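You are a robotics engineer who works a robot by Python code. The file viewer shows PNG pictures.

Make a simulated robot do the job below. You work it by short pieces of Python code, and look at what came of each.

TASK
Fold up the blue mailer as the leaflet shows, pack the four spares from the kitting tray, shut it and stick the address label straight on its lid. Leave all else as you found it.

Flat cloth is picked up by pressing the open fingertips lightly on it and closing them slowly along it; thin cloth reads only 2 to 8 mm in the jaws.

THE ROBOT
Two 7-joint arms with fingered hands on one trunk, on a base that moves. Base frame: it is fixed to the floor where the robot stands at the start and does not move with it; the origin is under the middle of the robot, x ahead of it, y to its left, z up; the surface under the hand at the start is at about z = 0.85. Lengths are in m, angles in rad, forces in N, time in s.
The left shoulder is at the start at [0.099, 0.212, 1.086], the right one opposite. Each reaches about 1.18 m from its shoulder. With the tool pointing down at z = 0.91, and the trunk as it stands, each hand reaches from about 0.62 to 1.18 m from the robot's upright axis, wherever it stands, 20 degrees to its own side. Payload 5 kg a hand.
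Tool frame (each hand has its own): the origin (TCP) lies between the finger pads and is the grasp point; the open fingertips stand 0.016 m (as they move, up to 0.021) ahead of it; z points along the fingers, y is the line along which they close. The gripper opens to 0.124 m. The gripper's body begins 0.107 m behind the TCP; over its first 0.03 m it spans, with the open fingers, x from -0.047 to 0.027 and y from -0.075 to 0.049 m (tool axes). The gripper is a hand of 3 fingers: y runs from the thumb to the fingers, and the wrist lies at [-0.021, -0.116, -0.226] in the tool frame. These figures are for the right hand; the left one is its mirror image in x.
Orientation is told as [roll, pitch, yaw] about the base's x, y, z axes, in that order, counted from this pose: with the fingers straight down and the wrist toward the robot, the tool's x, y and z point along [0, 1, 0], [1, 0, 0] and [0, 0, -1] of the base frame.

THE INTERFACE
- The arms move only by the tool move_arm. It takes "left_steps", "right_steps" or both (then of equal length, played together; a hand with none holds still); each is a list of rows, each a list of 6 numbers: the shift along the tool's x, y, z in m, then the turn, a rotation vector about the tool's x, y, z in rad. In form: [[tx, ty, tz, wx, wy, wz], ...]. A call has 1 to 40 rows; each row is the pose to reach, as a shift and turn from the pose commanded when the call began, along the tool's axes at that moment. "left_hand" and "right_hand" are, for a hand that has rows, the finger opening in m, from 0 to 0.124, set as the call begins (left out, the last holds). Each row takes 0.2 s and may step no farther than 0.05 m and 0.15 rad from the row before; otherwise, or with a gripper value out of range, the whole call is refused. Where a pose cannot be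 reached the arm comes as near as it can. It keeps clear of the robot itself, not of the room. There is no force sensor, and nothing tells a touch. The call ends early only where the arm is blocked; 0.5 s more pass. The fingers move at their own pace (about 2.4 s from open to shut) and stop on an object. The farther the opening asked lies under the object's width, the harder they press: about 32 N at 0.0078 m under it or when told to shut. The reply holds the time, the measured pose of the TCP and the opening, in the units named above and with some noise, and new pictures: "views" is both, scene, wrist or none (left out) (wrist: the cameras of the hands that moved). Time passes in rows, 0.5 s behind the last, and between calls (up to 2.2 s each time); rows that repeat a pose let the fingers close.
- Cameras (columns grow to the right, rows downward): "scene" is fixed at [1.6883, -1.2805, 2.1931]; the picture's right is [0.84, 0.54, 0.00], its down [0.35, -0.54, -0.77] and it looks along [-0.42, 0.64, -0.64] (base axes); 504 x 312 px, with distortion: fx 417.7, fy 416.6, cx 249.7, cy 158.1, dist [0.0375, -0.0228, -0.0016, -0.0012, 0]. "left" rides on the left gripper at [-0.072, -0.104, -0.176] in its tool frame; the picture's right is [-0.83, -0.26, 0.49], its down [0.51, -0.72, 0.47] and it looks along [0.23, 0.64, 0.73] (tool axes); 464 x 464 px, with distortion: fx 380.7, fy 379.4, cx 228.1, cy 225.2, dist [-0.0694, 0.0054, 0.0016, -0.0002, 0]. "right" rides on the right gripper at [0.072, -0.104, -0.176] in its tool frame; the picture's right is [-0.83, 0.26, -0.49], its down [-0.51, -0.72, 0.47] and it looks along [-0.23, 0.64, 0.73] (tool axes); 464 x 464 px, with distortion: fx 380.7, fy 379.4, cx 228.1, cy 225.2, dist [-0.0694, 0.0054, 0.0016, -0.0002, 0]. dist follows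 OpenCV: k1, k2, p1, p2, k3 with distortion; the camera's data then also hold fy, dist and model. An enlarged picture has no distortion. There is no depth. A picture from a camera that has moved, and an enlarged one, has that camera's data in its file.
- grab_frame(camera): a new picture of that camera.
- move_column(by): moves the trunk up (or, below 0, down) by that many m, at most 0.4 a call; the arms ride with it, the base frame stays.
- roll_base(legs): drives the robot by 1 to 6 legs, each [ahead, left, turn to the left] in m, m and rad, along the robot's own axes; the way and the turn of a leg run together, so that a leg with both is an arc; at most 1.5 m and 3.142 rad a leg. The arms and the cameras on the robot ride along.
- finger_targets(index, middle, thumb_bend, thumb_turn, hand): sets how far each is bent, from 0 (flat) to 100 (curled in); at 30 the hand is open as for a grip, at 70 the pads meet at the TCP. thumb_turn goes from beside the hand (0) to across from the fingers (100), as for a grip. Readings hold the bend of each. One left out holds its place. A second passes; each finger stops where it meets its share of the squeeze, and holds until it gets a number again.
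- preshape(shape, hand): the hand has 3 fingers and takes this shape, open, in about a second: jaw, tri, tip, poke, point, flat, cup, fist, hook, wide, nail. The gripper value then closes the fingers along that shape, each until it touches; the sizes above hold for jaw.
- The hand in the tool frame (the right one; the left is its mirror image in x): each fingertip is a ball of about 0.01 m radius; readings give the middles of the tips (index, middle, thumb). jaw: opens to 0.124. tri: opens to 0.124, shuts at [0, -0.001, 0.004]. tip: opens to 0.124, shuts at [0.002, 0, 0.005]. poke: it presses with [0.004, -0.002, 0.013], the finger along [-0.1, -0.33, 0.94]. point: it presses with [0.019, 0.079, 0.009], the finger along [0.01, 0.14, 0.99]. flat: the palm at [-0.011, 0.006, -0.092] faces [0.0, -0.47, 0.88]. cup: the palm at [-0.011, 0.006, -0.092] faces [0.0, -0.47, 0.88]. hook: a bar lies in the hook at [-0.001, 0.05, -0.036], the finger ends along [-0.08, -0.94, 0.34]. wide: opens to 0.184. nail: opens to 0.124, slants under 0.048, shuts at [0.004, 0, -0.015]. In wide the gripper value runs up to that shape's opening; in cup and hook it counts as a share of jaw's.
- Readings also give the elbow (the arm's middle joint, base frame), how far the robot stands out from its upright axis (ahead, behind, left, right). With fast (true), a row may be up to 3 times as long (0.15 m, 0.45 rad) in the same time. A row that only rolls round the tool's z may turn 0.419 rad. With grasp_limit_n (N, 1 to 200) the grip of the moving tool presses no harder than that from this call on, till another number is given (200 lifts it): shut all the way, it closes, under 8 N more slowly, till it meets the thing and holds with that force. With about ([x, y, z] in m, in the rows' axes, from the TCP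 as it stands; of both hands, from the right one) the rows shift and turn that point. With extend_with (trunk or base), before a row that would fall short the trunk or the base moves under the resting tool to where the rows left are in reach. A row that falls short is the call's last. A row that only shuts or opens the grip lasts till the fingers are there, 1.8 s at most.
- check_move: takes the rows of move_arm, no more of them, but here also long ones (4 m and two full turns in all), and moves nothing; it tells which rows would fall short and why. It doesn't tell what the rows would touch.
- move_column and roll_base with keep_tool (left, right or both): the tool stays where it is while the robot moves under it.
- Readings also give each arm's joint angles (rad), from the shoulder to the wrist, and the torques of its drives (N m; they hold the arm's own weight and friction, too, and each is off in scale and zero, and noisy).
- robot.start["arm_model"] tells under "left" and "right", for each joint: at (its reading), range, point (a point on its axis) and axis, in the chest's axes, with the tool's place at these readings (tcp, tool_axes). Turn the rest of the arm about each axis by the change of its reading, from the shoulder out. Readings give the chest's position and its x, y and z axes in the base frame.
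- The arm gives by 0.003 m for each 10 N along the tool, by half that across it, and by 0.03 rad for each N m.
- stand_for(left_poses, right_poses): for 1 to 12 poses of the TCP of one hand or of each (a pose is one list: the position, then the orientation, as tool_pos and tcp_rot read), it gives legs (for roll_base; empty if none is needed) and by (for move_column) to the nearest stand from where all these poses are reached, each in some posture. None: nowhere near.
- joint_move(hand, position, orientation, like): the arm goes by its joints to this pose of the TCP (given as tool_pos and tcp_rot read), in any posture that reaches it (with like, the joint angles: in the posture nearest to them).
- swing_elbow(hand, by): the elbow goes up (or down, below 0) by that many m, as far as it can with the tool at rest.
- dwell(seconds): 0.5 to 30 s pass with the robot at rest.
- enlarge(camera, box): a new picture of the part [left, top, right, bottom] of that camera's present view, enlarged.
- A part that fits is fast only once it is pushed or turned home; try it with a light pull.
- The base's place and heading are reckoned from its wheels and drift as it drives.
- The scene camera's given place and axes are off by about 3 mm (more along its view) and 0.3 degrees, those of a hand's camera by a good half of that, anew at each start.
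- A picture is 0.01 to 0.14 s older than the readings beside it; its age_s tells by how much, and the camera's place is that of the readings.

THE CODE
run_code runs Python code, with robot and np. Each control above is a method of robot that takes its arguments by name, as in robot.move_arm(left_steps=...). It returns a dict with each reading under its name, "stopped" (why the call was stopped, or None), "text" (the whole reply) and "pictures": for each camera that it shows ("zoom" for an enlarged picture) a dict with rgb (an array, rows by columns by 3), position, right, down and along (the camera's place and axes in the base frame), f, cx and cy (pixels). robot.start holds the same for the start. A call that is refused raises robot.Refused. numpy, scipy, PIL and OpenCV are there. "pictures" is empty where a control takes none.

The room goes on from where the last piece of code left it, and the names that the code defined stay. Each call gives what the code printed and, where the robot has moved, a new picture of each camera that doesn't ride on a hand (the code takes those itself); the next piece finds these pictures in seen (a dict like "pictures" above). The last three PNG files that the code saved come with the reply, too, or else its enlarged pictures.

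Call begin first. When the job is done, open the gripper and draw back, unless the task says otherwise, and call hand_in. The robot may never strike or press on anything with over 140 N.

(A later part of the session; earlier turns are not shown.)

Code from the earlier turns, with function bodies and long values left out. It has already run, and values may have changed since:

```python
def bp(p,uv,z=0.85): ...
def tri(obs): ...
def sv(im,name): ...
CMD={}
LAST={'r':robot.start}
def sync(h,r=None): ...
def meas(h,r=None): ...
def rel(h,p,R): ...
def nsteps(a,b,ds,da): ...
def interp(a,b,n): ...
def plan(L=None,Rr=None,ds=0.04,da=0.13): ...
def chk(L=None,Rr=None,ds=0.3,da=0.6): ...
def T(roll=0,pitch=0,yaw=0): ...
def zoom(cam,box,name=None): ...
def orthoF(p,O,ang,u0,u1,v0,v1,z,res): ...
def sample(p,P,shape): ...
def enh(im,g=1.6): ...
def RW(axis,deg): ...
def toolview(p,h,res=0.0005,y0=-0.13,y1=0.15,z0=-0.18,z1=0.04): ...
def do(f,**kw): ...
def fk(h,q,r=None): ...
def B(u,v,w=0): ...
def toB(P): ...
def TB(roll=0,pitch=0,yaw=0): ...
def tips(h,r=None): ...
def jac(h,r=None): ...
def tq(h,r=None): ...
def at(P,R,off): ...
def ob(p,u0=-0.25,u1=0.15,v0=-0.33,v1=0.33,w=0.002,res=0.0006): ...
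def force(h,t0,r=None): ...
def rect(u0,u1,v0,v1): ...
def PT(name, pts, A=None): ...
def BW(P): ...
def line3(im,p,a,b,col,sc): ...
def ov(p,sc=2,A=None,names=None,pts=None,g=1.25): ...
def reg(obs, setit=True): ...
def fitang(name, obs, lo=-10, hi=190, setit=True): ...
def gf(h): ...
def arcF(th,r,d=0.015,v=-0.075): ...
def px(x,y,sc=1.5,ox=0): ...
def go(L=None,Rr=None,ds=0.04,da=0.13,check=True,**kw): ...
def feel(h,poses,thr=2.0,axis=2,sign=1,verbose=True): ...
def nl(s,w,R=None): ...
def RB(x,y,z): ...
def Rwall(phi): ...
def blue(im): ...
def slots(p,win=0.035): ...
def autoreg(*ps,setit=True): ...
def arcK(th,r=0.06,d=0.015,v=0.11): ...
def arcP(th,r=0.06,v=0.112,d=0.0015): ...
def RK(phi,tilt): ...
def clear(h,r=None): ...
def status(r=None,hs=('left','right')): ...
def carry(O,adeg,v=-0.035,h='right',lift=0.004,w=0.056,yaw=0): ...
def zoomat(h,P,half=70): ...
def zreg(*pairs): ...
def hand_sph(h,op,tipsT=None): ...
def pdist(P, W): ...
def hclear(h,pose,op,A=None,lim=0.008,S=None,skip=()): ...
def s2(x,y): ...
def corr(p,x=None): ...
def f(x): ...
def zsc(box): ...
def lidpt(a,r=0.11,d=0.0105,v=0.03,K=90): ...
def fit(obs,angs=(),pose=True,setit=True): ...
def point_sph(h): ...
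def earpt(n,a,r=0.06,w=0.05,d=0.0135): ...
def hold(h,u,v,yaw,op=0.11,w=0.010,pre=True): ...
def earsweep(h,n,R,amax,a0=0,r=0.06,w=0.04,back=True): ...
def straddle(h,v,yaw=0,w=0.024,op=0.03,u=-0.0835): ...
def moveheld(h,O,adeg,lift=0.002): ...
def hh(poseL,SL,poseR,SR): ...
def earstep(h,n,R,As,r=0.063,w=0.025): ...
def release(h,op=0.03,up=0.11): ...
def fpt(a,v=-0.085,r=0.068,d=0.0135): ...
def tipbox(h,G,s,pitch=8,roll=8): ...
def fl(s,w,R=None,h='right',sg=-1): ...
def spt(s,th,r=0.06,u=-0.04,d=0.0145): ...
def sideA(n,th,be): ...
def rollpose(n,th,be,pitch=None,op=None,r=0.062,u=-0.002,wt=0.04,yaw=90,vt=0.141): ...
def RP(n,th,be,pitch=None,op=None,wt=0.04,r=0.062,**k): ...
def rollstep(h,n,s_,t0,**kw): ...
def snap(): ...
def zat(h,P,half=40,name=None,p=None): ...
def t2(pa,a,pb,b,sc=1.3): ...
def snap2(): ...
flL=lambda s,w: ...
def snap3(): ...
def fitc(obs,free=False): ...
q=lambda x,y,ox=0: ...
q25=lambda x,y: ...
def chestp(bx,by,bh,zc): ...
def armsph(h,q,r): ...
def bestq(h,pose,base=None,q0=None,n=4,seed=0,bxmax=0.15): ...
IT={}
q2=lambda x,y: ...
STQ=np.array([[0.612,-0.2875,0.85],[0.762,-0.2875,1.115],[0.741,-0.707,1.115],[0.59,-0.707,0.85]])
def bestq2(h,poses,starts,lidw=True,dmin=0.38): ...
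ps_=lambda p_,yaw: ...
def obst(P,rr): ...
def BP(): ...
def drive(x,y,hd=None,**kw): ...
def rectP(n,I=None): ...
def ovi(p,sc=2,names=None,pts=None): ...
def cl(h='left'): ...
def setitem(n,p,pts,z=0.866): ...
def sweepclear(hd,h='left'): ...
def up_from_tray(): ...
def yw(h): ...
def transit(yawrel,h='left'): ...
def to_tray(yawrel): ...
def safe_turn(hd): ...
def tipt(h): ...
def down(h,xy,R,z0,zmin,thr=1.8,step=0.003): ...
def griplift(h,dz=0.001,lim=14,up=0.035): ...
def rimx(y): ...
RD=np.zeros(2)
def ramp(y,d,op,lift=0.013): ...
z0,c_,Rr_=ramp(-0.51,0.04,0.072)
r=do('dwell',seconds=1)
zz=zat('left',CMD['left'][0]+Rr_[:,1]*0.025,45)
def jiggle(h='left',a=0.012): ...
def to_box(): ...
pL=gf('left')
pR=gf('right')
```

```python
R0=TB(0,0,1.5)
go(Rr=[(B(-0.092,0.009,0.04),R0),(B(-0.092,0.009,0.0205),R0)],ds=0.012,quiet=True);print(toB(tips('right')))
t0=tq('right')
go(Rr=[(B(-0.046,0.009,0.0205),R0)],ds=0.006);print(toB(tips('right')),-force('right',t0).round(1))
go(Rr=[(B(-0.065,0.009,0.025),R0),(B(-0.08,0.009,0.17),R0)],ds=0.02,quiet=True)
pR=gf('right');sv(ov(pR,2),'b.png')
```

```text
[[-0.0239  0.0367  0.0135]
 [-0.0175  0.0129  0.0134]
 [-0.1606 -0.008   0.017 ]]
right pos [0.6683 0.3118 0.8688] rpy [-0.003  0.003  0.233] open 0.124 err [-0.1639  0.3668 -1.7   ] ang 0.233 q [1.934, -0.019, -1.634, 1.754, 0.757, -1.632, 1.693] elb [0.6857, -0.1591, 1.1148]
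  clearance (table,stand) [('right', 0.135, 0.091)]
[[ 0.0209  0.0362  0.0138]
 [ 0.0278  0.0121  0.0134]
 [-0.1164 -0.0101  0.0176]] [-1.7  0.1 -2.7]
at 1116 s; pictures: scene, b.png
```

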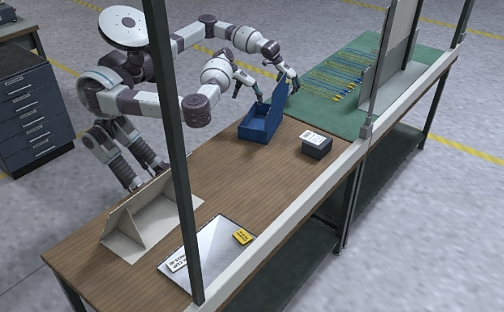

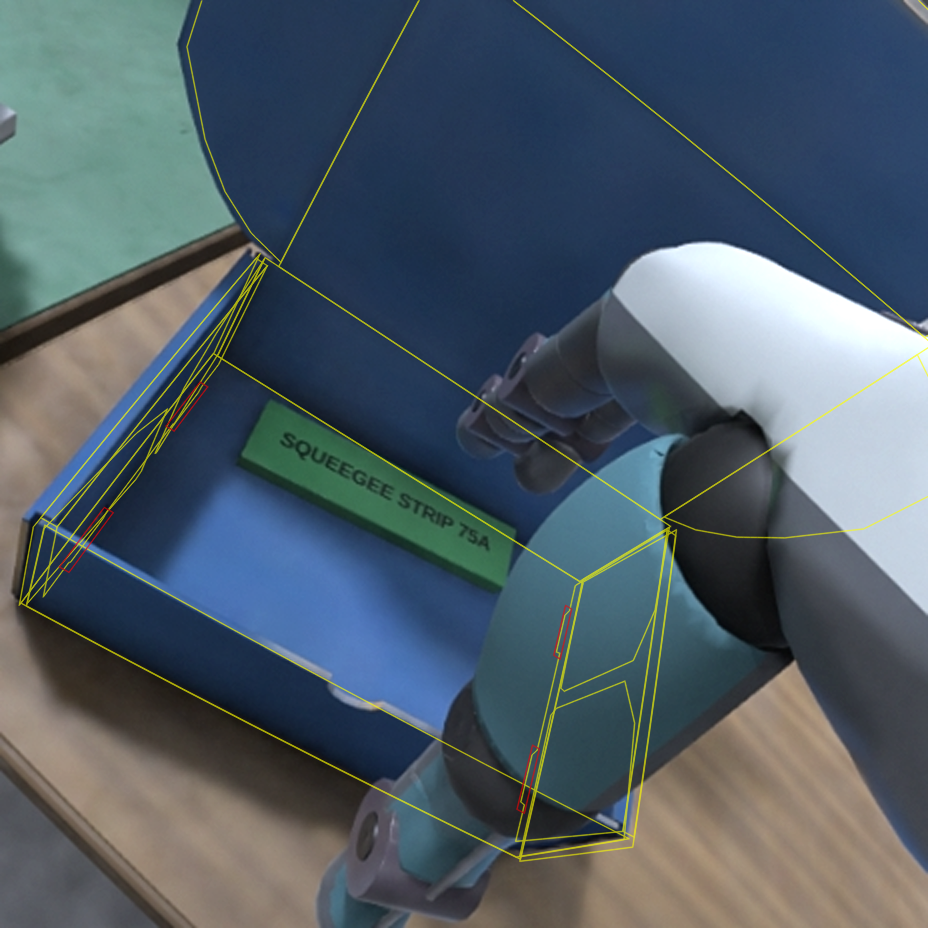

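```python
R0=np.array([[0,1,0],[1,0,0],[0,0,-1.]]).T
status()
print(toB(np.array([bp(pR,q2(*x),0.866) for x in[(240,452),(268,400),(516,529),(503,582)]])))
b=BP();c,s=np.cos(b[2]),np.sin(b[2])
PARKR=lambda:(np.array([BP()[0]+np.cos(BP()[2])*0.47+np.sin(BP()[2])*0.30,BP()[1]+np.sin(BP()[2])*0.47-np.cos(BP()[2])*0.30,1.33]),T(0,-10,25+np.degrees(BP()[2])))
go(Rr=[(np.array([0.58,0.15,1.15]),T(0,0,25)),(np.array([0.58,-0.05,1.28]),T(0,-5,30)),PARKR()],rh=0.01,ds=0.035)
go(L=[(np.array([0.68,0.58,1.02]),None),(B(-0.025,0.0,0.17),TB(0,0,0))],ds=0.015)
pL=gf('left');sv(ov(pL,2),'b.png')
```

```text
left pos [0.7004 0.6225 0.9308] rpy [-0.001 -0.001  0.206] open 0.0496 err [0.4 2.5 0.8] ang 0.002 q [1.96, 1.532, -1.506, 1.773, 1.326, -0.883, 0.379] elb [0.1373, 0.6215, 1.1904]
right pos [0.6351 0.3052 1.0179] rpy [-0.003  0.001  0.233] open 0.1237 err [-0.093   0.7698 -2.1   ] ang 0.003 q [2.142, -0.03, -1.497, 1.84, 0.991, -1.756, 1.716] elb [0.6927, -0.149, 1.2148]
  clearance (table,stand) [('left', 0.196, 0.758), ('right', 0.285, 0.129)]
[[ 0.028   0.0864  0.016 ]
 [ 0.0648  0.0891  0.016 ]
 [ 0.0799 -0.0688  0.016 ]
 [ 0.0431 -0.0707  0.016 ]]
right pos [ 0.6298 -0.3046  1.3278] rpy [ 0.001 -0.172  0.597] open 0.0103 err [ 0.4077  0.6886 -2.2   ] ang 0.003 q [2.271, 1.389, -0.768, 2.25, 1.84, -1.564, 0.539] elb [0.4072, -0.7226, 1.2392]
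  clearance (table,stand) [('right', 0.327, 0.29)]
left pos [0.6909 0.3088 1.02  ] rpy [ 0.001 -0.001  0.208] open 0.049 err [0.0326 1.8484 0.    ] ang 0.002 q [2.079, 1.29, -1.403, 2.295, 1.093, -1.363, 1.087] elb [0.2596, 0.6118, 1.195]
  clearance (table,stand) [('left', 0.288, 0.572)]
at 1127 s; pictures: scene, b.png
```

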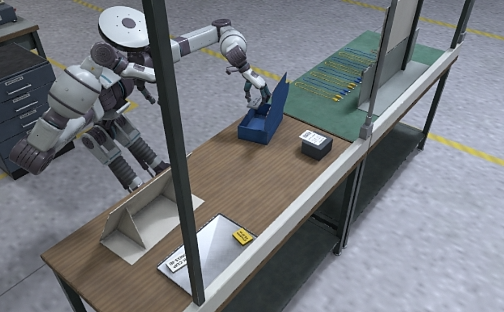

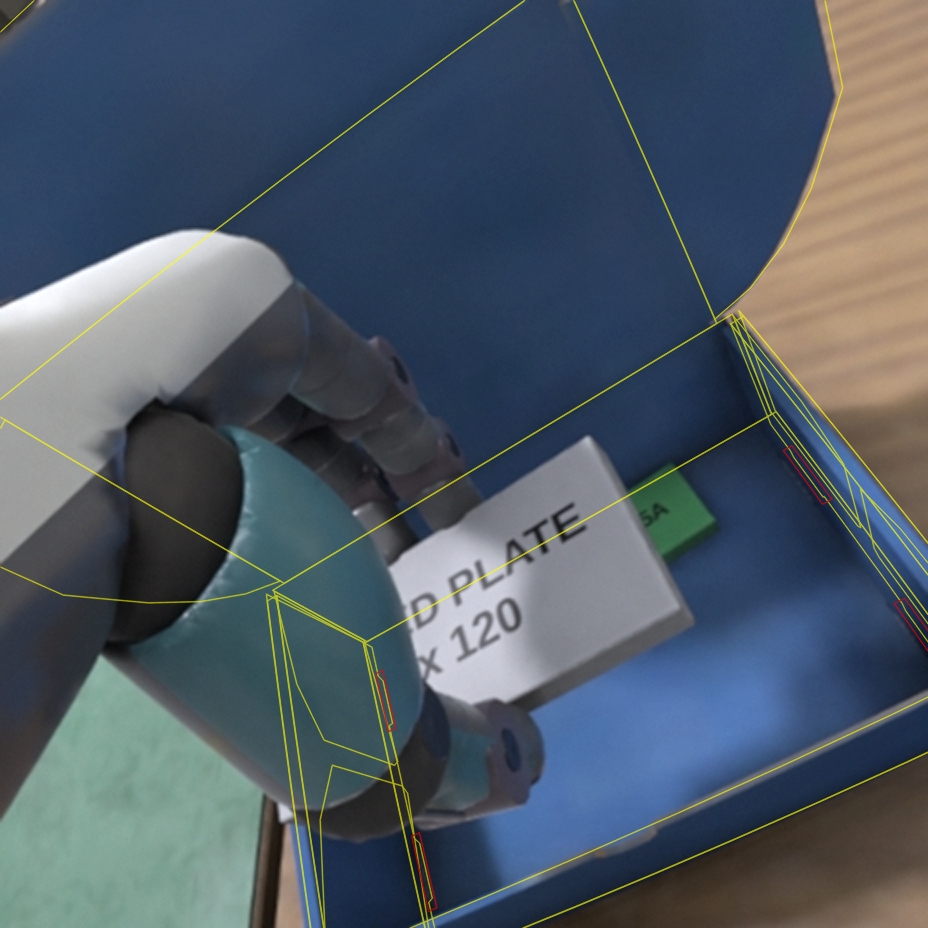

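```python
def place(u,v,w0,op,pt=-1.0,yaw=0,wmin=None):
    Rq=TB(0,pt,yaw);print(hclear('left',(B(u,v,w0-0.008),Rq),op,lim=0.005))
    go(L=[(B(u,v,0.11),Rq),(B(u,v,w0+0.012),Rq)],ds=0.012,quiet=True)
    zg=down('left',B(u,v),Rq,0.85+w0+0.006,0.85+(wmin or w0-0.012),thr=1.5)
    p1=gf('left')
    go(L=[(np.r_[B(u,v)[:2],zg+0.001],Rq)],quiet=True)
    go(L=[(None,None)],lh=op,grasp_limit_n=200,quiet=True);do('dwell',seconds=0.5)
    go(L=[(B(u,v,0.07),Rq),(B(u,v,0.12),Rq),(B(-0.03,0.03,0.24),TB(0,0,0))],ds=0.015,quiet=True)
    p=gf('left');sv(np.hstack([ov(p1,1.5,names=['base']),ov(p,2)[:696*2][::1] if False else ov(p,1.5,names=['base'])]),'b.png');return p
pL=place(-0.017,-0.030,0.023,0.062)
```

```text
thT/base:-3 idxT/base:-3 midT/base:-3 th1/F:-3 th2/F:-1 thT/table:0 idxT/table:0 midT/table:0
0.876 1.6 [0.8733 0.8746 0.8726] [0.1 1.4 0.6]
at 1137 s; pictures: scene, b.png
```

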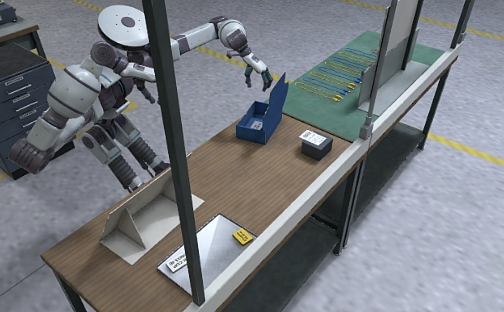

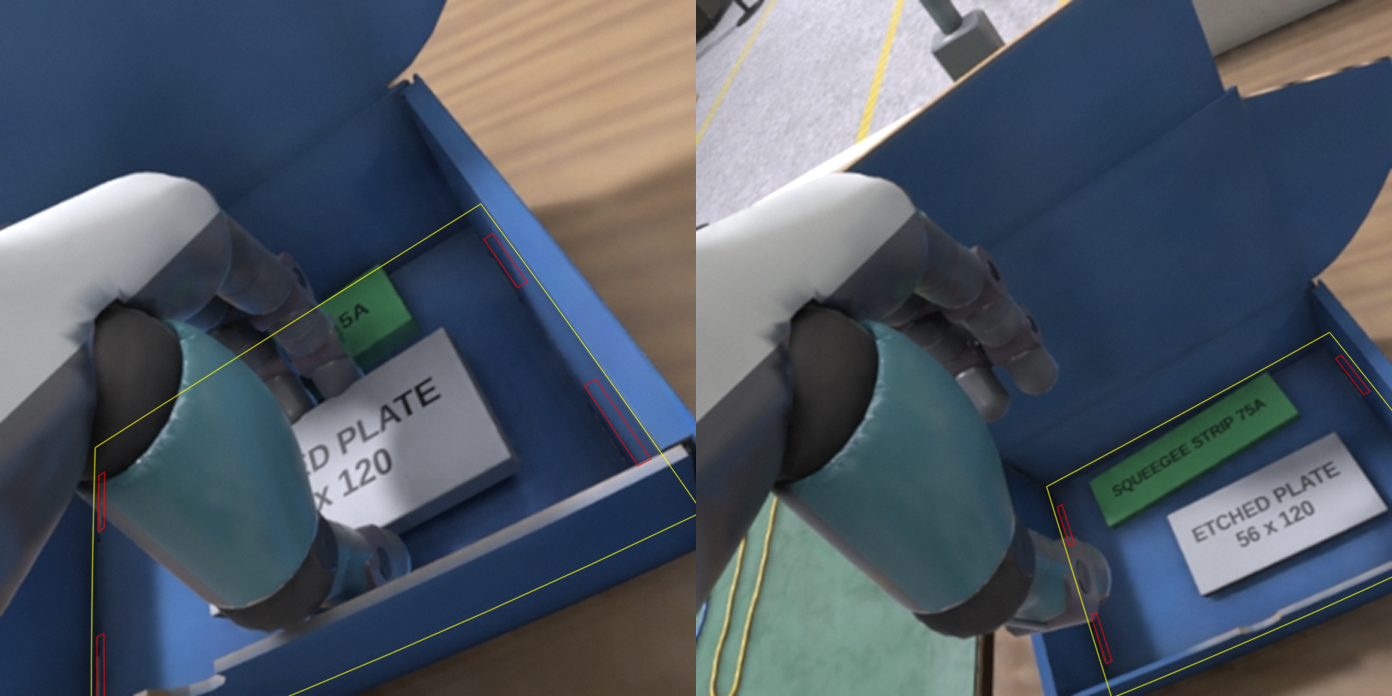

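```python
IT.pop('grey')
def to_tray(yawrel=-30):
    go(L=[(B(-0.03,0,0.36),None),transit(yawrel)],ds=0.035,quiet=True);safe_turn(-1.0)
to_tray()
go(L=[(np.array([0.93,-0.42,1.24]),T(0,0,-100))],lh=0.113,ds=0.03,quiet=True);print(cl())
go(L=[(np.array([0.935,-0.55,1.03]),T(0,0,-107))],ds=0.03);print(cl())
pL=gf('left');sv(ovi(pL),'b.png')
```

```text
{'stand': 0.261, 'post': 0.456, 'rail': 0.424, 'lid': 0.054, 'table': 0.298} [0.243, 0.6088, 1.2608]
base [0.1146, -0.0808, -1.031] None [0.667, 0.274, 0.747, 0.766]
{'stand': 0.24, 'post': 0.298, 'rail': 0.378, 'lid': 0.139, 'table': 0.289}
left pos [ 0.934  -0.553   1.0291] rpy [-0.002 -0.001 -1.866] open 0.114 err [-1.  -3.  -0.9] ang 0.003 q [1.93, 1.086, -1.19, 1.328, 1.817, -1.246, -0.641] elb [0.8194, -0.0465, 1.1685]
  clearance (table,stand) [('left', 0.253, 0.111)]
{'stand': 0.113, 'post': 0.181, 'rail': 0.204, 'lid': 0.158, 'table': 0.253}
at 1149 s; pictures: scene, b.png
```

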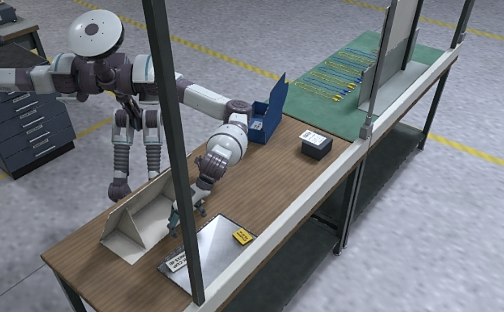

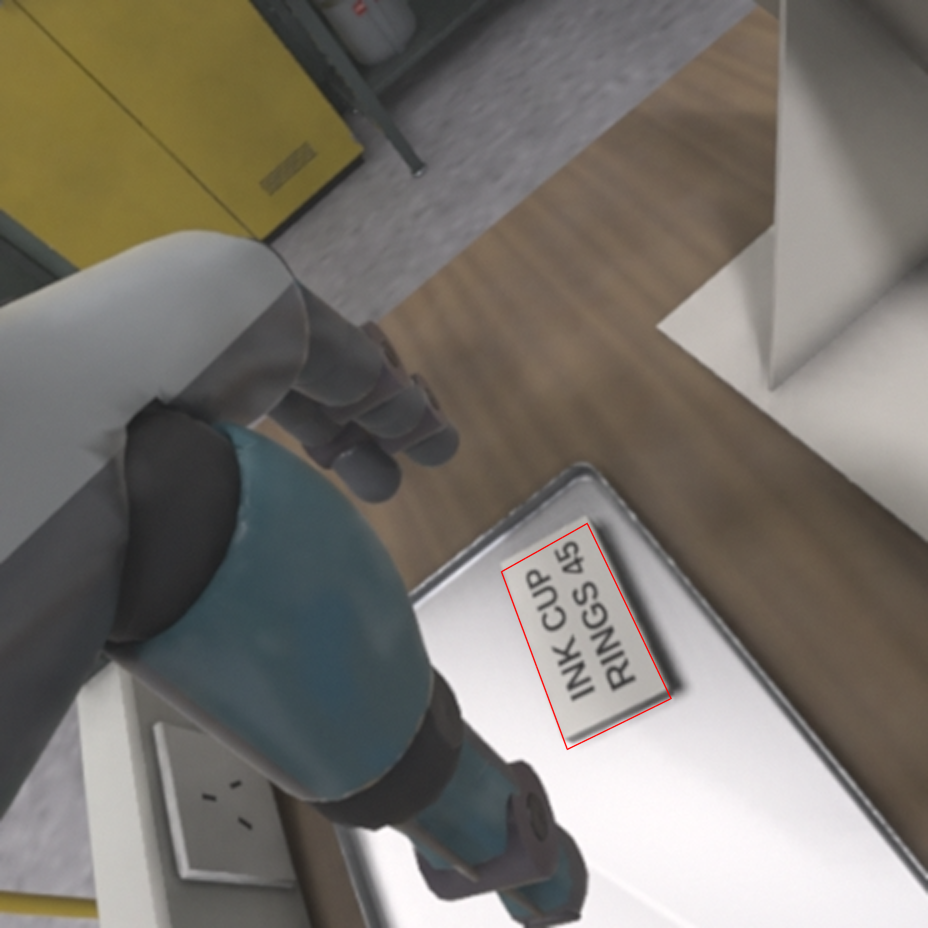

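```python
d=setitem('white',pL,[((668,688),0),((565,738),1),((500,565),2),((585,516),3)]);RD+=d;STQ[:,:2]+=d
I=IT['white'];Rg=T(0,-0.8,I['a']-90);cg=I['c']-Rg[:,0]*0.002-Rg[:,1]*0.002
for z_ in(0.96,0.90):
    go(L=[(np.r_[cg[:2],z_],Rg)],ds=0.02,quiet=True);c=cl();print(c);assert c['stand']>0.03
zg=down('left',cg,Rg,0.877,0.86)
go(L=[(np.r_[cg[:2],zg+0.0015],Rg)],quiet=True)
go(L=[(None,None)],lh=0.090,grasp_limit_n=8,quiet=True);r=do('dwell',seconds=1.5);print(r['left_opening'],tips('left')[:,2],(meas('left')[0]-CMD['left'][0])*1000)
zz_=meas('left')[0][2]
go(L=[(np.r_[0.97,-0.54,zz_+0.001],Rg),(np.r_[1.0,-0.50,zz_+0.001],T(0,-0.8,-142))],ds=0.006,da=0.05);print(cl())
go(L=[(None,None)],lh=0.112,grasp_limit_n=200,quiet=True);do('dwell',seconds=0.5)
IT['white']['c']=np.array([1.0,-0.50,0.866]);IT['white']['a']=-52
go(L=[(CMD['left'][0]+[0,0,0.03],None),(np.array([0.995,-0.49,0.97]),T(0,0,-100)),(np.array([0.995,-0.49,0.97]),T(0,0,-52))],ds=0.015,quiet=True)
go(L=[(None,None)],lh=0.068,quiet=True);do('dwell',seconds=0.5)
pL=gf('left');sv(ovi(pL),'b.png')
```

```text
white [ 0.9235 -0.6115  0.866 ] -16.4 shift [-0.002  -0.0039] res [-0.   0.1  0.2  0.5 -0.2 -0.5 -0.  -0.1]
{'stand': 0.071, 'post': 0.148, 'rail': 0.173, 'lid': 0.19, 'table': 0.211}
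{'stand': 0.062, 'post': 0.147, 'rail': 0.139, 'lid': 0.184, 'table': 0.15}
0.874 -0.5 [0.8701 0.8695 0.8689] [-1.4  1.6  1.6]
0.871 -1.4 [0.8662 0.8656 0.865 ] [-1.5  1.2  2.7]
0.868 0.6 [0.8655 0.865  0.8637] [0.7 0.3 5.3]
0.865 3.1 [0.8651 0.8646 0.8631] [-0.2  1.  10.1]
0.096 [0.8646 0.8646 0.8641] [-1.4881 -1.8474 -0.8   ]
left pos [ 0.9994 -0.5028  0.8692] rpy [ 0.    -0.019 -2.476] open 0.0961 err [-0.6 -2.8 -0.6] ang 0.006 q [1.792, 0.915, -1.178, 0.812, 2.002, -1.559, -1.592] elb [0.8036, -0.1255, 1.1097]
  clearance (table,stand) [('left', 0.134, 0.085)]
{'stand': 0.09, 'post': 0.158, 'rail': 0.042, 'lid': 0.21, 'table': 0.121}
at 1171 s; pictures: scene, b.png
```

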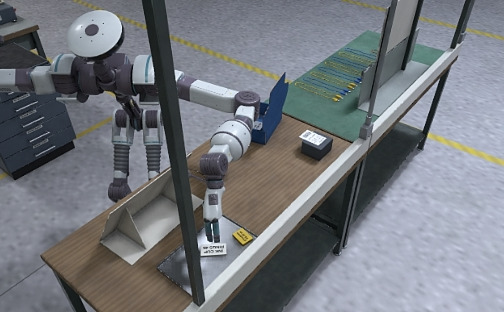

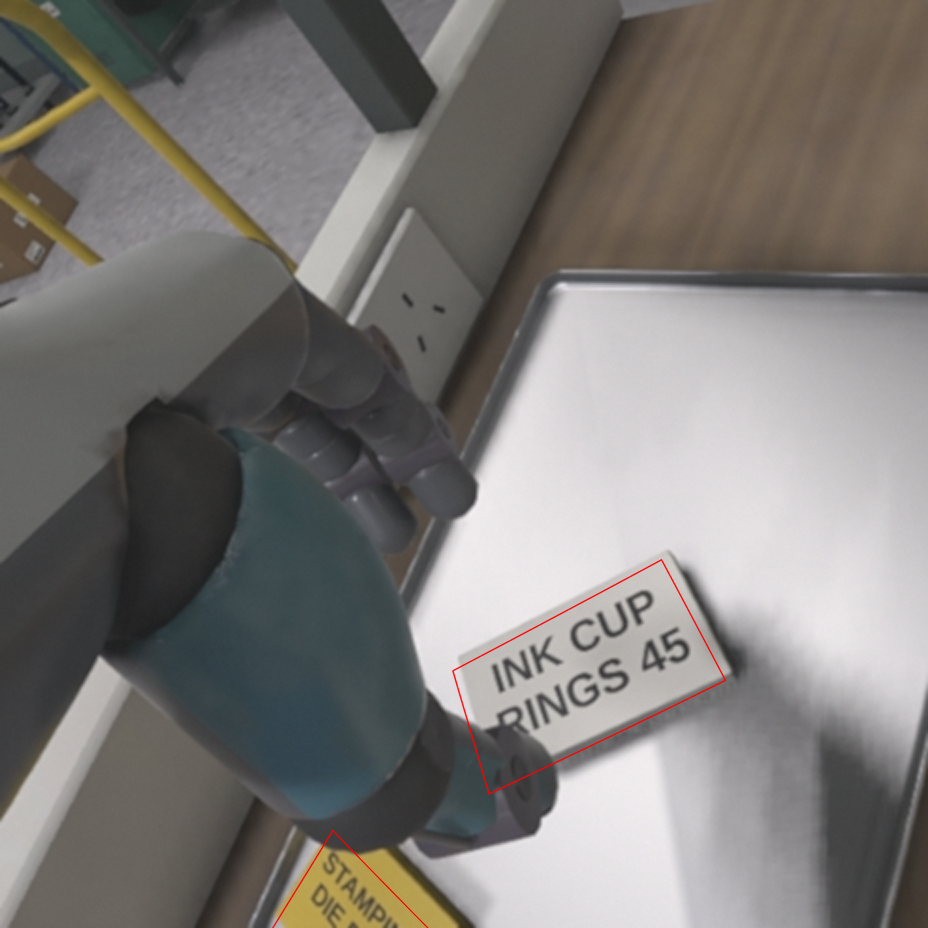

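```python
setitem('white',pL,[((457,656),1),((668,549),2),((731,669),3)])
print([bp(pL,q2(*x),0.861)[:2] for x in[(535,292),(400,595)]],[rimx(bp(pL,q2(*x),0.861)[1]) for x in[(535,292),(400,595)]])
I=IT['white'];Rg=T(0,-1.0,I['a']);cg=I['c']-Rg[:,0]*0.002
go(L=[(np.r_[cg[:2],0.90],Rg)],lh=0.066,ds=0.02,quiet=True);print(cl())
def floorgrip(c,R,z0,lim):
    zg=down('left',c,R,z0,0.86)
    go(L=[(np.r_[c[:2],zg],R)],quiet=True)
    go(L=[(None,None)],lh=0.0,grasp_limit_n=lim,quiet=True);r=do('dwell',seconds=1.5);print('grip',r['left_opening'],tips('left')[:,2],(meas('left')[0]-CMD['left'][0])*1000)
floorgrip(cg,Rg,0.877,14)
z0,c_,Rr_=ramp(-0.51,0.033,0.068)
p1=gf('left')
floorgrip(c_,Rr_,z0+0.006,22)
zz=zat('left',CMD['left'][0]+Rr_[:,1]*0.025,45)
go(L=[(CMD['left'][0]+[0,0,0.018],None),(CMD['left'][0]+[-0.04,0,0.018],None)],ds=0.006,quiet=True)
ok=jiggle();sv(ov(p1,1.5,names=[]),'b.png')
```

```text
white [ 0.9993 -0.5052  0.866 ] -53.2 shift [-0.0007 -0.0052] res [-0.4 -0.1  0.  -0.1  0.4  0.1]
[array([ 1.0799, -0.6963]), array([ 1.0994, -0.5187])] [np.float64(1.0794965651262967), np.float64(1.0990298759626413)]
{'stand': 0.086, 'post': 0.194, 'rail': 0.124, 'lid': 0.089, 'table': 0.151}
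0.874 -0.9 [0.8687 0.8684 0.8684] [-0.4  0.9  0.1]
0.871 0.7 [0.8672 0.8669 0.8671] [ 2.3 -0.5  1.1]
0.868 3.4 [0.8668 0.8664 0.8669] [-1.1  2.7  7.2]
grip 0.0484 [0.8659 0.8657 0.8669] [-0.4646 -2.129  -1.    ]
held 0.0484 {'stand': 0.136, 'post': 0.163, 'rail': 0.027, 'lid': 0.148, 'table': 0.128}
0.8734 -0.3 [0.8687 0.8691 0.8688] [-0.2 -1.  -1.3]
0.8704 1.1 [0.8671 0.8675 0.8672] [-2.4  0.5  0.9]
0.8674 3.3 [0.866  0.8665 0.8666] [-2.3 -0.5  6.6]
grip 0.0462 [0.8676 0.867  0.8676] [-1.684   0.4788  0.7   ]
0.0456 0.0457
at 1197 s; pictures: scene, a.png, b.png
```

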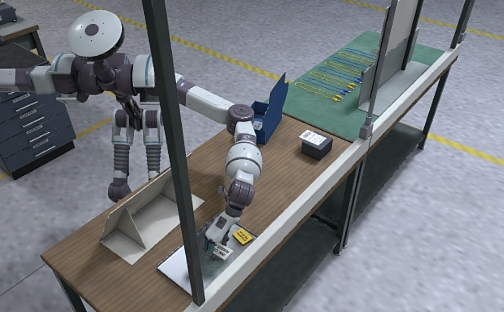

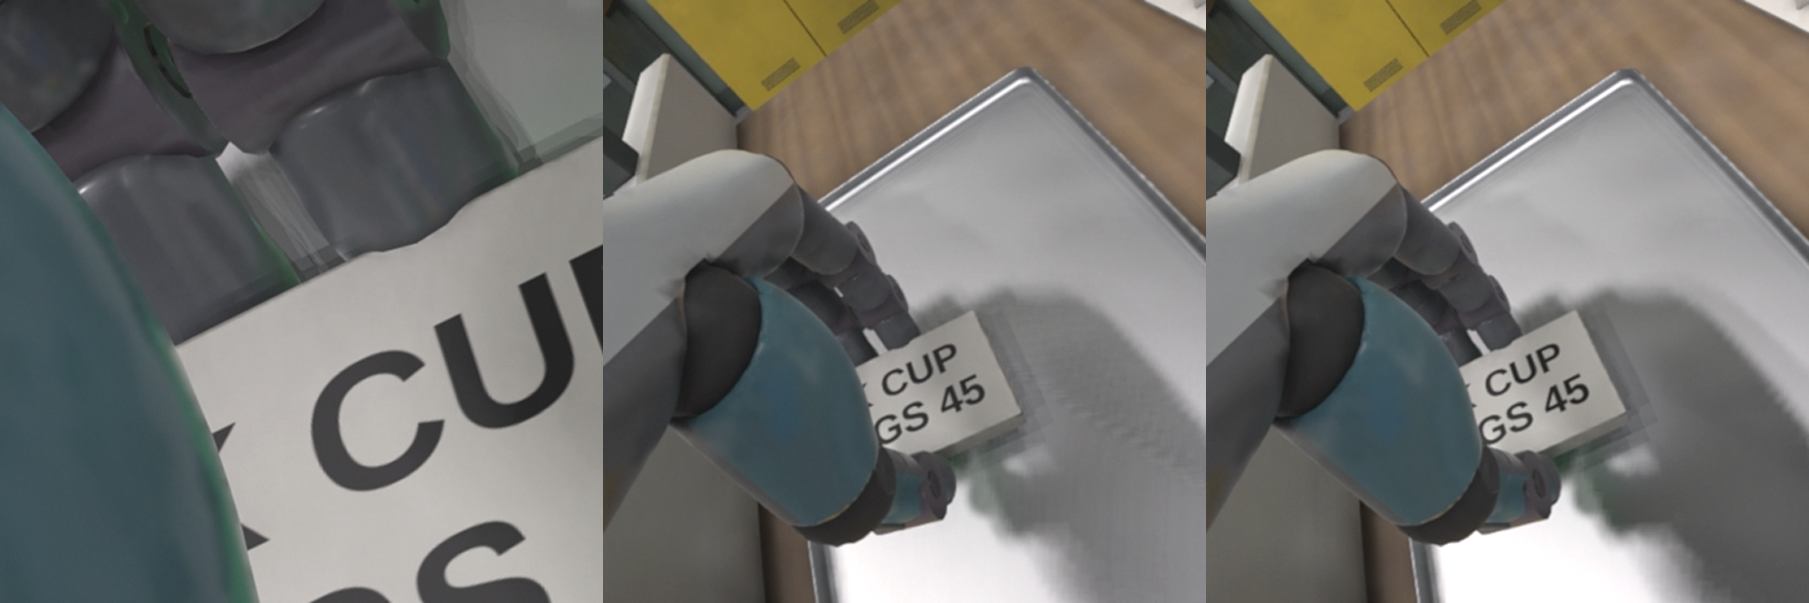

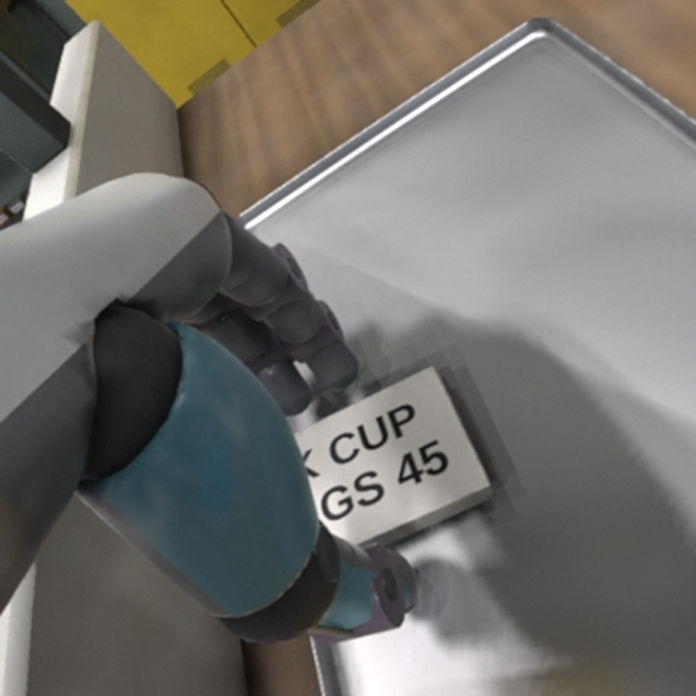

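```python
to_box();pL=gf('left');sv(ov(pL,2),'b.png')
```

```text
{'stand': 0.161, 'post': 0.175, 'rail': 0.162, 'lid': 0.151, 'table': 0.266}
{'stand': 0.266, 'post': 0.461, 'rail': 0.431, 'lid': 0.152, 'table': 0.299}
{'stand': 0.264, 'post': 0.461, 'rail': 0.431, 'lid': 0.069, 'table': 0.299} [0.8023, 0.0411, 1.2745]
base [0.1133, -0.081, 0.187] None [0.659, 0.275, 0.743, 0.764]
left pos [0.6715 0.3363 1.2687] rpy [0.    0.001 0.21 ] open 0.0458 err [ 1.4901  3.0812 -1.3   ] ang 0.003 q [2.395, 1.155, -1.176, 2.063, 1.47, -1.707, 0.888] elb [0.2835, 0.5935, 1.2687]
  clearance (table,stand) [('left', 0.458, 0.677)]
0.0458
at 1212 s; pictures: scene, b.png
```

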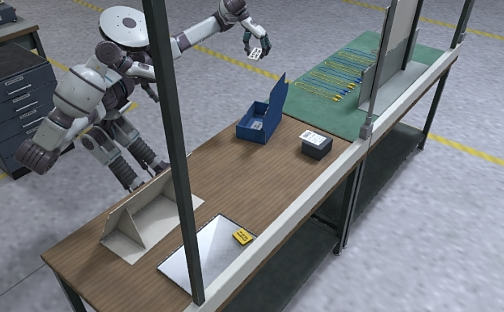

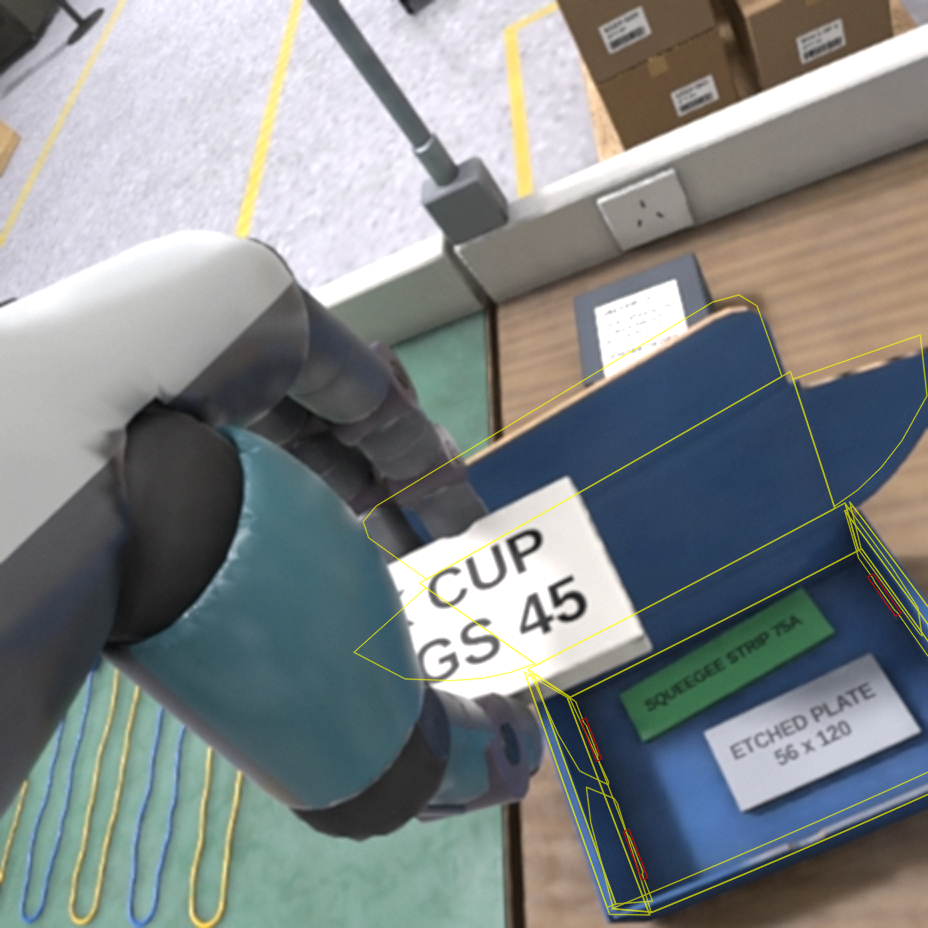

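```python
fitc([(pL,q2(852,505),(1,-1,1)),(pL,q2(609,918),(-1,1,1))])
Gp=toB(np.array([bp(pL,q2(*x),0.866) for x in[(743,810),(704,732),(872,654),(920,730)]]));print(Gp,Gp.mean(0))
g=Gp.mean(0)
go(L=[(B(g[0],g[1],0.18),TB(0,-1,0))],ds=0.018,quiet=True)
pL=place(g[0]+0.003,g[1]-0.002,0.030,0.058,wmin=0.022)
```

```text
O [0.7133 0.3124] a 11.72 [0.1285 0.0825] res [0.5 0.4]
[[-0.0462  0.0354  0.016 ]
 [ 0.0109  0.0366  0.016 ]
 [ 0.0095 -0.0916  0.016 ]
 [-0.0462 -0.0908  0.016 ]] [-0.018  -0.0276  0.016 ]
th2/F:1 th1/F:1 thT/base:4 idxT/base:4 midT/base:4
0.883 -0.6 [0.8784 0.8793 0.8779] [-2.5  1.5  0.9]
0.88 1.4 [0.8774 0.8782 0.8768] [-0.1  1.   2. ]
0.877 1.7 [0.8746 0.8744 0.8734] [-0.5  0.5  2.9]
at 1226 s; pictures: scene, b.png
```

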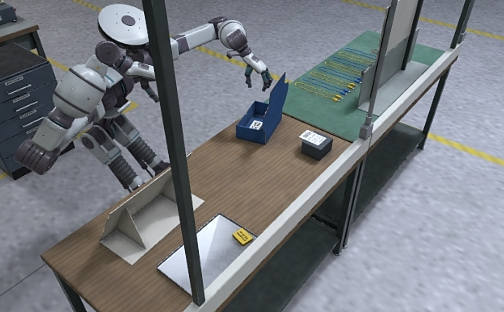

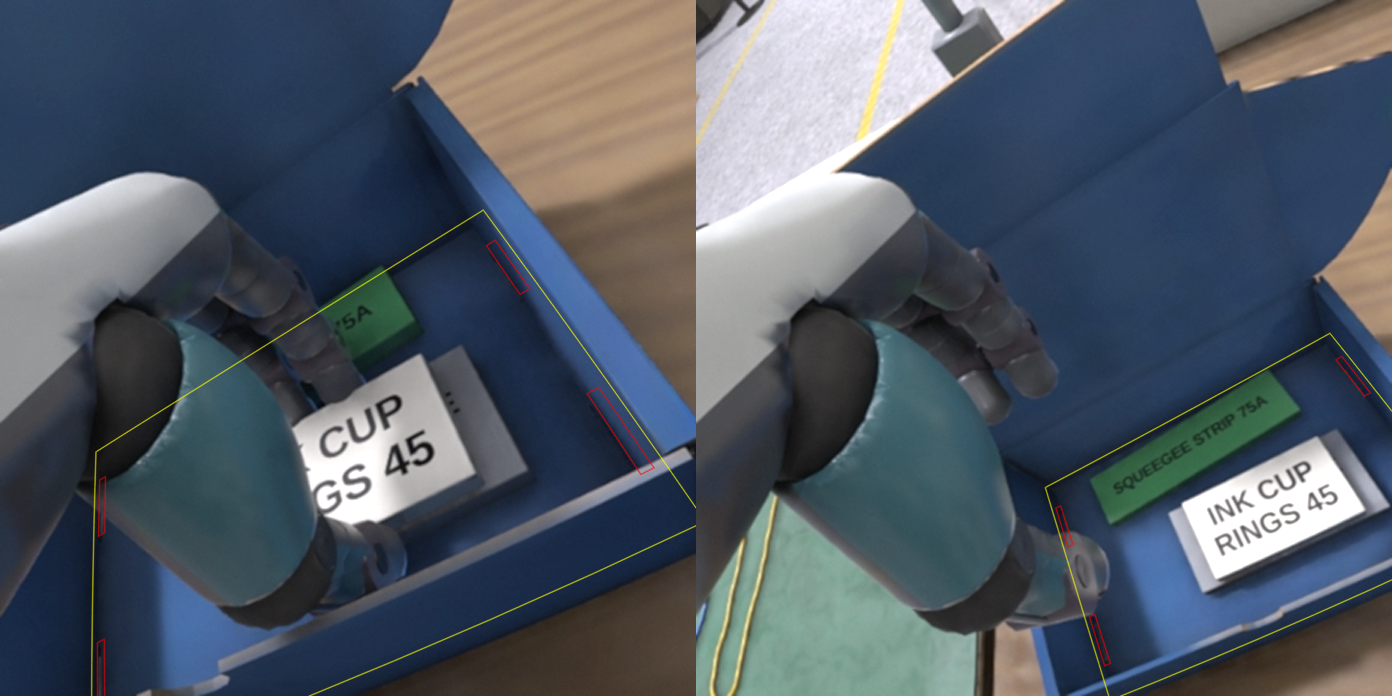

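```python
IT.pop('white')
to_tray()
go(L=[(np.array([0.97,-0.40,1.22]),T(0,0,-95))],lh=0.068,ds=0.03,quiet=True);print(cl())
go(L=[(np.array([1.05,-0.36,1.02]),T(0,0,-104))],ds=0.025);print(cl())
pL=gf('left');zz=zat('left',IT['yellow']['c'],100);sv(np.hstack([ovi(pL),ovi(zz)]),'b.png')
```

```text
{'stand': 0.26, 'post': 0.464, 'rail': 0.417, 'lid': 0.046, 'table': 0.297} [0.2289, 0.6131, 1.2447]
{'stand': 0.26, 'post': 0.464, 'rail': 0.417, 'lid': 0.046, 'table': 0.297} [0.2313, 0.6153, 1.245]
{'stand': 0.26, 'post': 0.464, 'rail': 0.417, 'lid': 0.046, 'table': 0.297} [0.2313, 0.6153, 1.245]
base [0.1143, -0.0815, -1.002] None [0.662, 0.273, 0.747, 0.766]
{'stand': 0.244, 'post': 0.296, 'rail': 0.345, 'lid': 0.121, 'table': 0.284}
left pos [ 1.052  -0.3597  1.021 ] rpy [-0.004  0.003 -1.812] open 0.067 err [2.  0.3 1. ] ang 0.006 q [1.796, 1.274, -1.035, 1.223, 1.904, -1.367, -0.902] elb [0.8071, 0.0693, 1.1655]
  clearance (table,stand) [('left', 0.249, 0.228)]
{'stand': 0.233, 'post': 0.305, 'rail': 0.129, 'lid': 0.068, 'table': 0.249}
at 1242 s; pictures: scene, b.png
```

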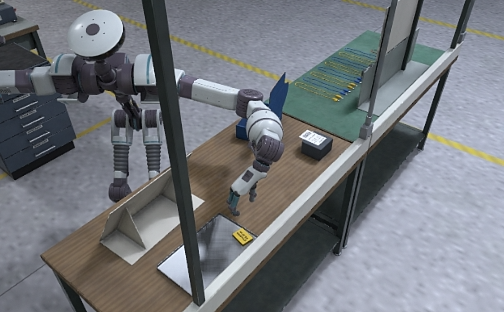

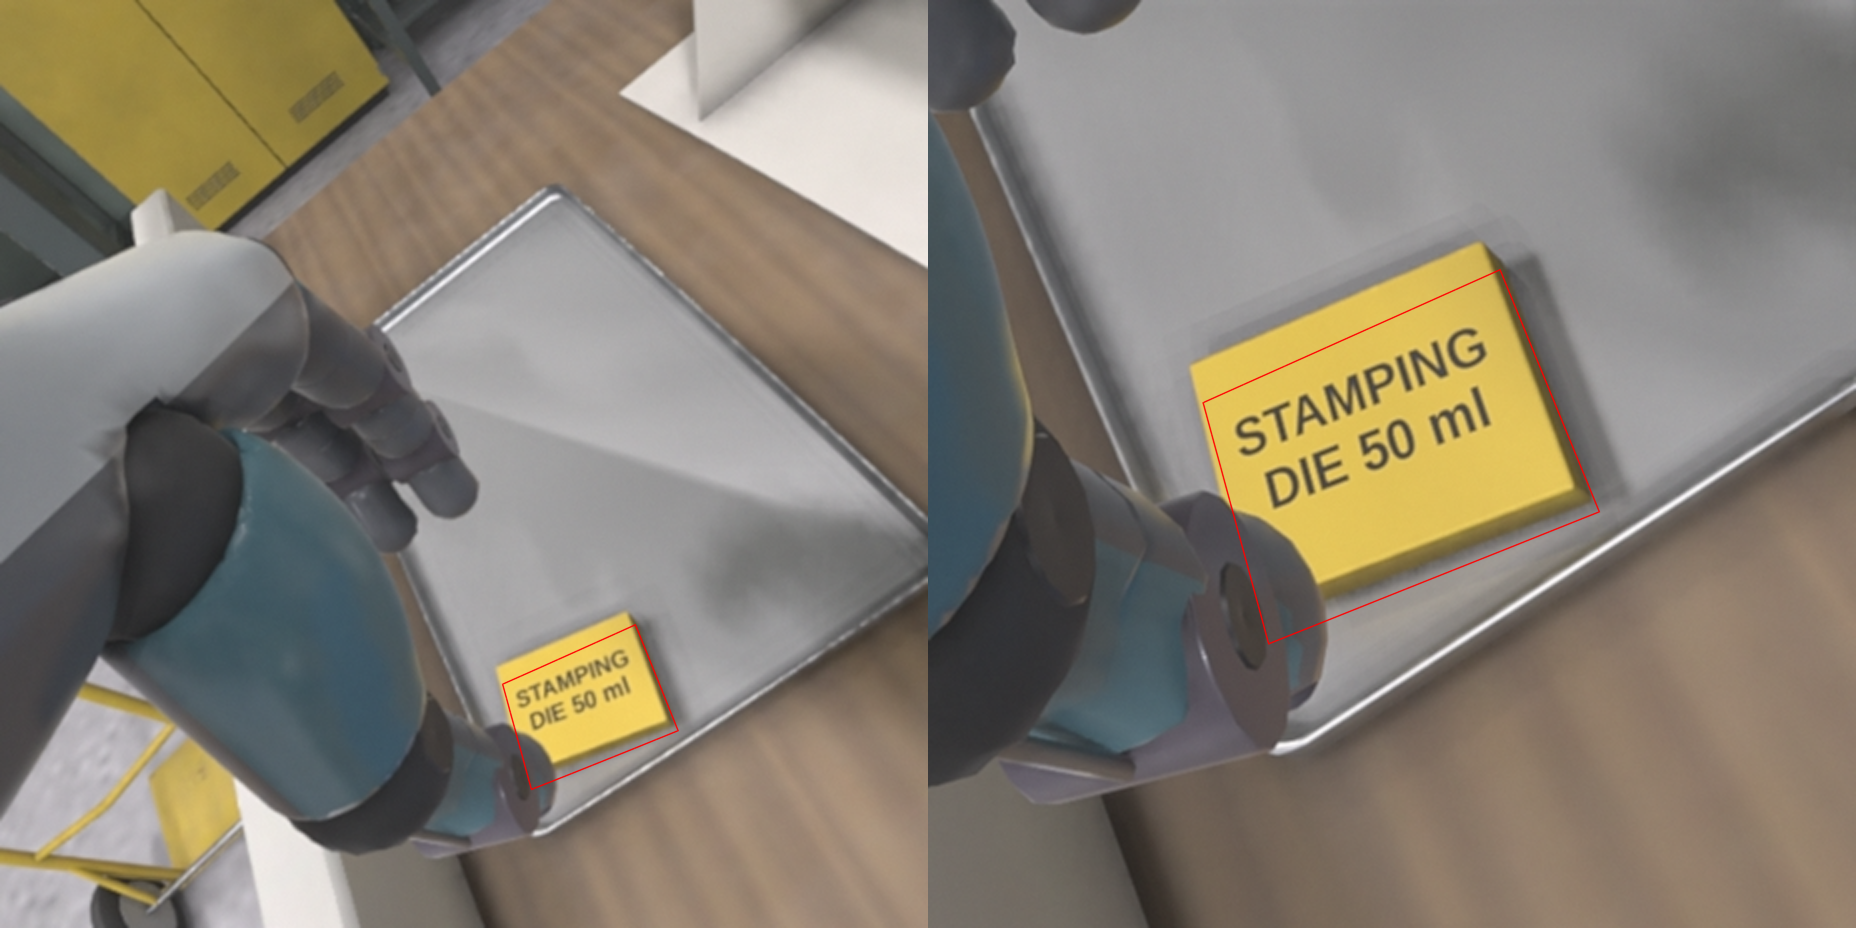

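```python
d=setitem('yellow',zz,[((1576-928,487),0),((1190-928,364),2),((1481-928,241),3)],z=0.867)
print([bp(pL,q2(*x),0.861)[:2] for x in[(410,590),(465,715),(600,797),(900,598)]],[rimx(bp(pL,q2(*x),0.861)[1]) for x in[(410,590),(465,715)]])
I=IT['yellow'];Rg=T(0,1.0,I['a']-90);cg=I['c']-Rg[:,0]*0.002+Rg[:,1]*0.007
for z_ in(0.96,0.90):
    go(L=[(np.r_[cg[:2],z_],Rg)],lh=0.068,ds=0.02,quiet=True);c=cl();print(c);assert min(c.values())>0.02
zg=down('left',cg,Rg,0.883,0.86)
go(L=[(np.r_[cg[:2],zg+0.001],Rg)],quiet=True)
go(L=[(np.r_[(cg+Rg[:,1]*0.012)[:2],zg+0.001],Rg)],ds=0.004,quiet=True)
go(L=[(None,None)],lh=0.04,grasp_limit_n=6,quiet=True);r=do('dwell',seconds=2);print(r['left_opening'],tips('left')[:,2],(meas('left')[0]-CMD['left'][0])*1000)
p1=gf('left')
zz_=meas('left')[0][2]
go(L=[(np.r_[1.035,-0.47,zz_],T(0,-1,-100))],ds=0.006,da=0.05);print(cl())
pL=gf('left');sv(np.hstack([ovi(p1,1.5),ovi(pL,1.5)]),'b.png')
```

```text
yellow [ 1.0613 -0.3872  0.867 ] -18.8 shift [-0.0008 -0.0074] res [-0.  -0.9  0.4  0.  -0.4  0.8]
[array([ 1.1058, -0.4969]), array([ 1.1141, -0.4168]), array([ 1.0801, -0.3461]), array([ 0.9316, -0.3301])] [np.float64(1.1014229122531005), np.float64(1.1102387454925662)]
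{'stand': 0.2, 'post': 0.268, 'rail': 0.077, 'lid': 0.083, 'table': 0.214}
{'stand': 0.195, 'post': 0.269, 'rail': 0.054, 'lid': 0.073, 'table': 0.156}
0.88 0.9 [0.8753 0.8752 0.8783] [-0.8  1.3  0.4]
0.877 0.7 [0.8721 0.872  0.8751] [ 1.4 -0.1 -0.2]
0.874 2.7 [0.8711 0.871  0.8741] [1.  1.2 1.8]
0.0397 [0.8749 0.8759 0.8776] [0.9302 1.28   3.    ]
left pos [ 1.0351 -0.4684  0.8831] rpy [ 0.002 -0.011 -1.746] open 0.0398 err [0.1 1.6 2.4] ang 0.007 q [1.656, 1.103, -1.068, 1.148, 1.834, -1.117, -0.862] elb [0.8075, -0.0047, 1.1094]
  clearance (table,stand) [('left', 0.149, 0.149)]
{'stand': 0.155, 'post': 0.208, 'rail': 0.053, 'lid': 0.095, 'table': 0.135}
at 1255 s; pictures: scene, b.png
```

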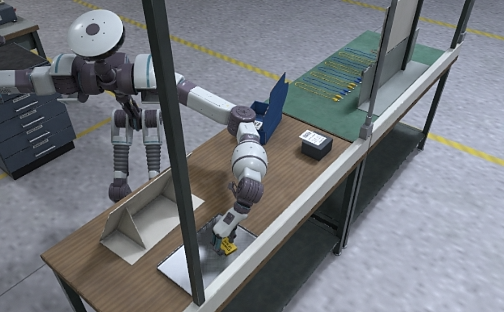

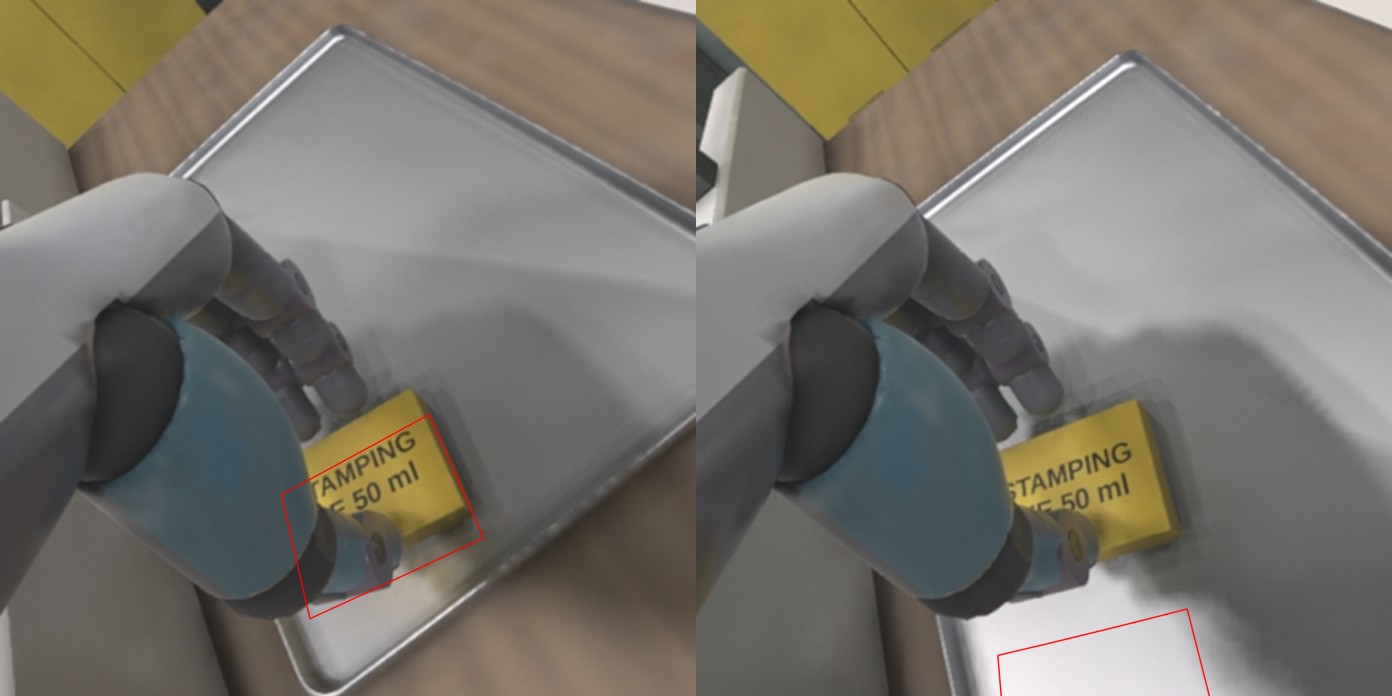

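```python
go(L=[(CMD['left'][0]+[0,0,0.02],None),(np.array([1.055,-0.45,0.95]),T(0,0,-100))],ds=0.008,quiet=True)
go(L=[(None,None)],lh=0.09,grasp_limit_n=200,quiet=True);do('dwell',seconds=1)
IT['yellow']['c']=np.array([1.03,-0.462,0.867])
pL=gf('left');sv(ovi(pL,2),'b.png')
```

```text
at 1260 s; pictures: scene, b.png
```

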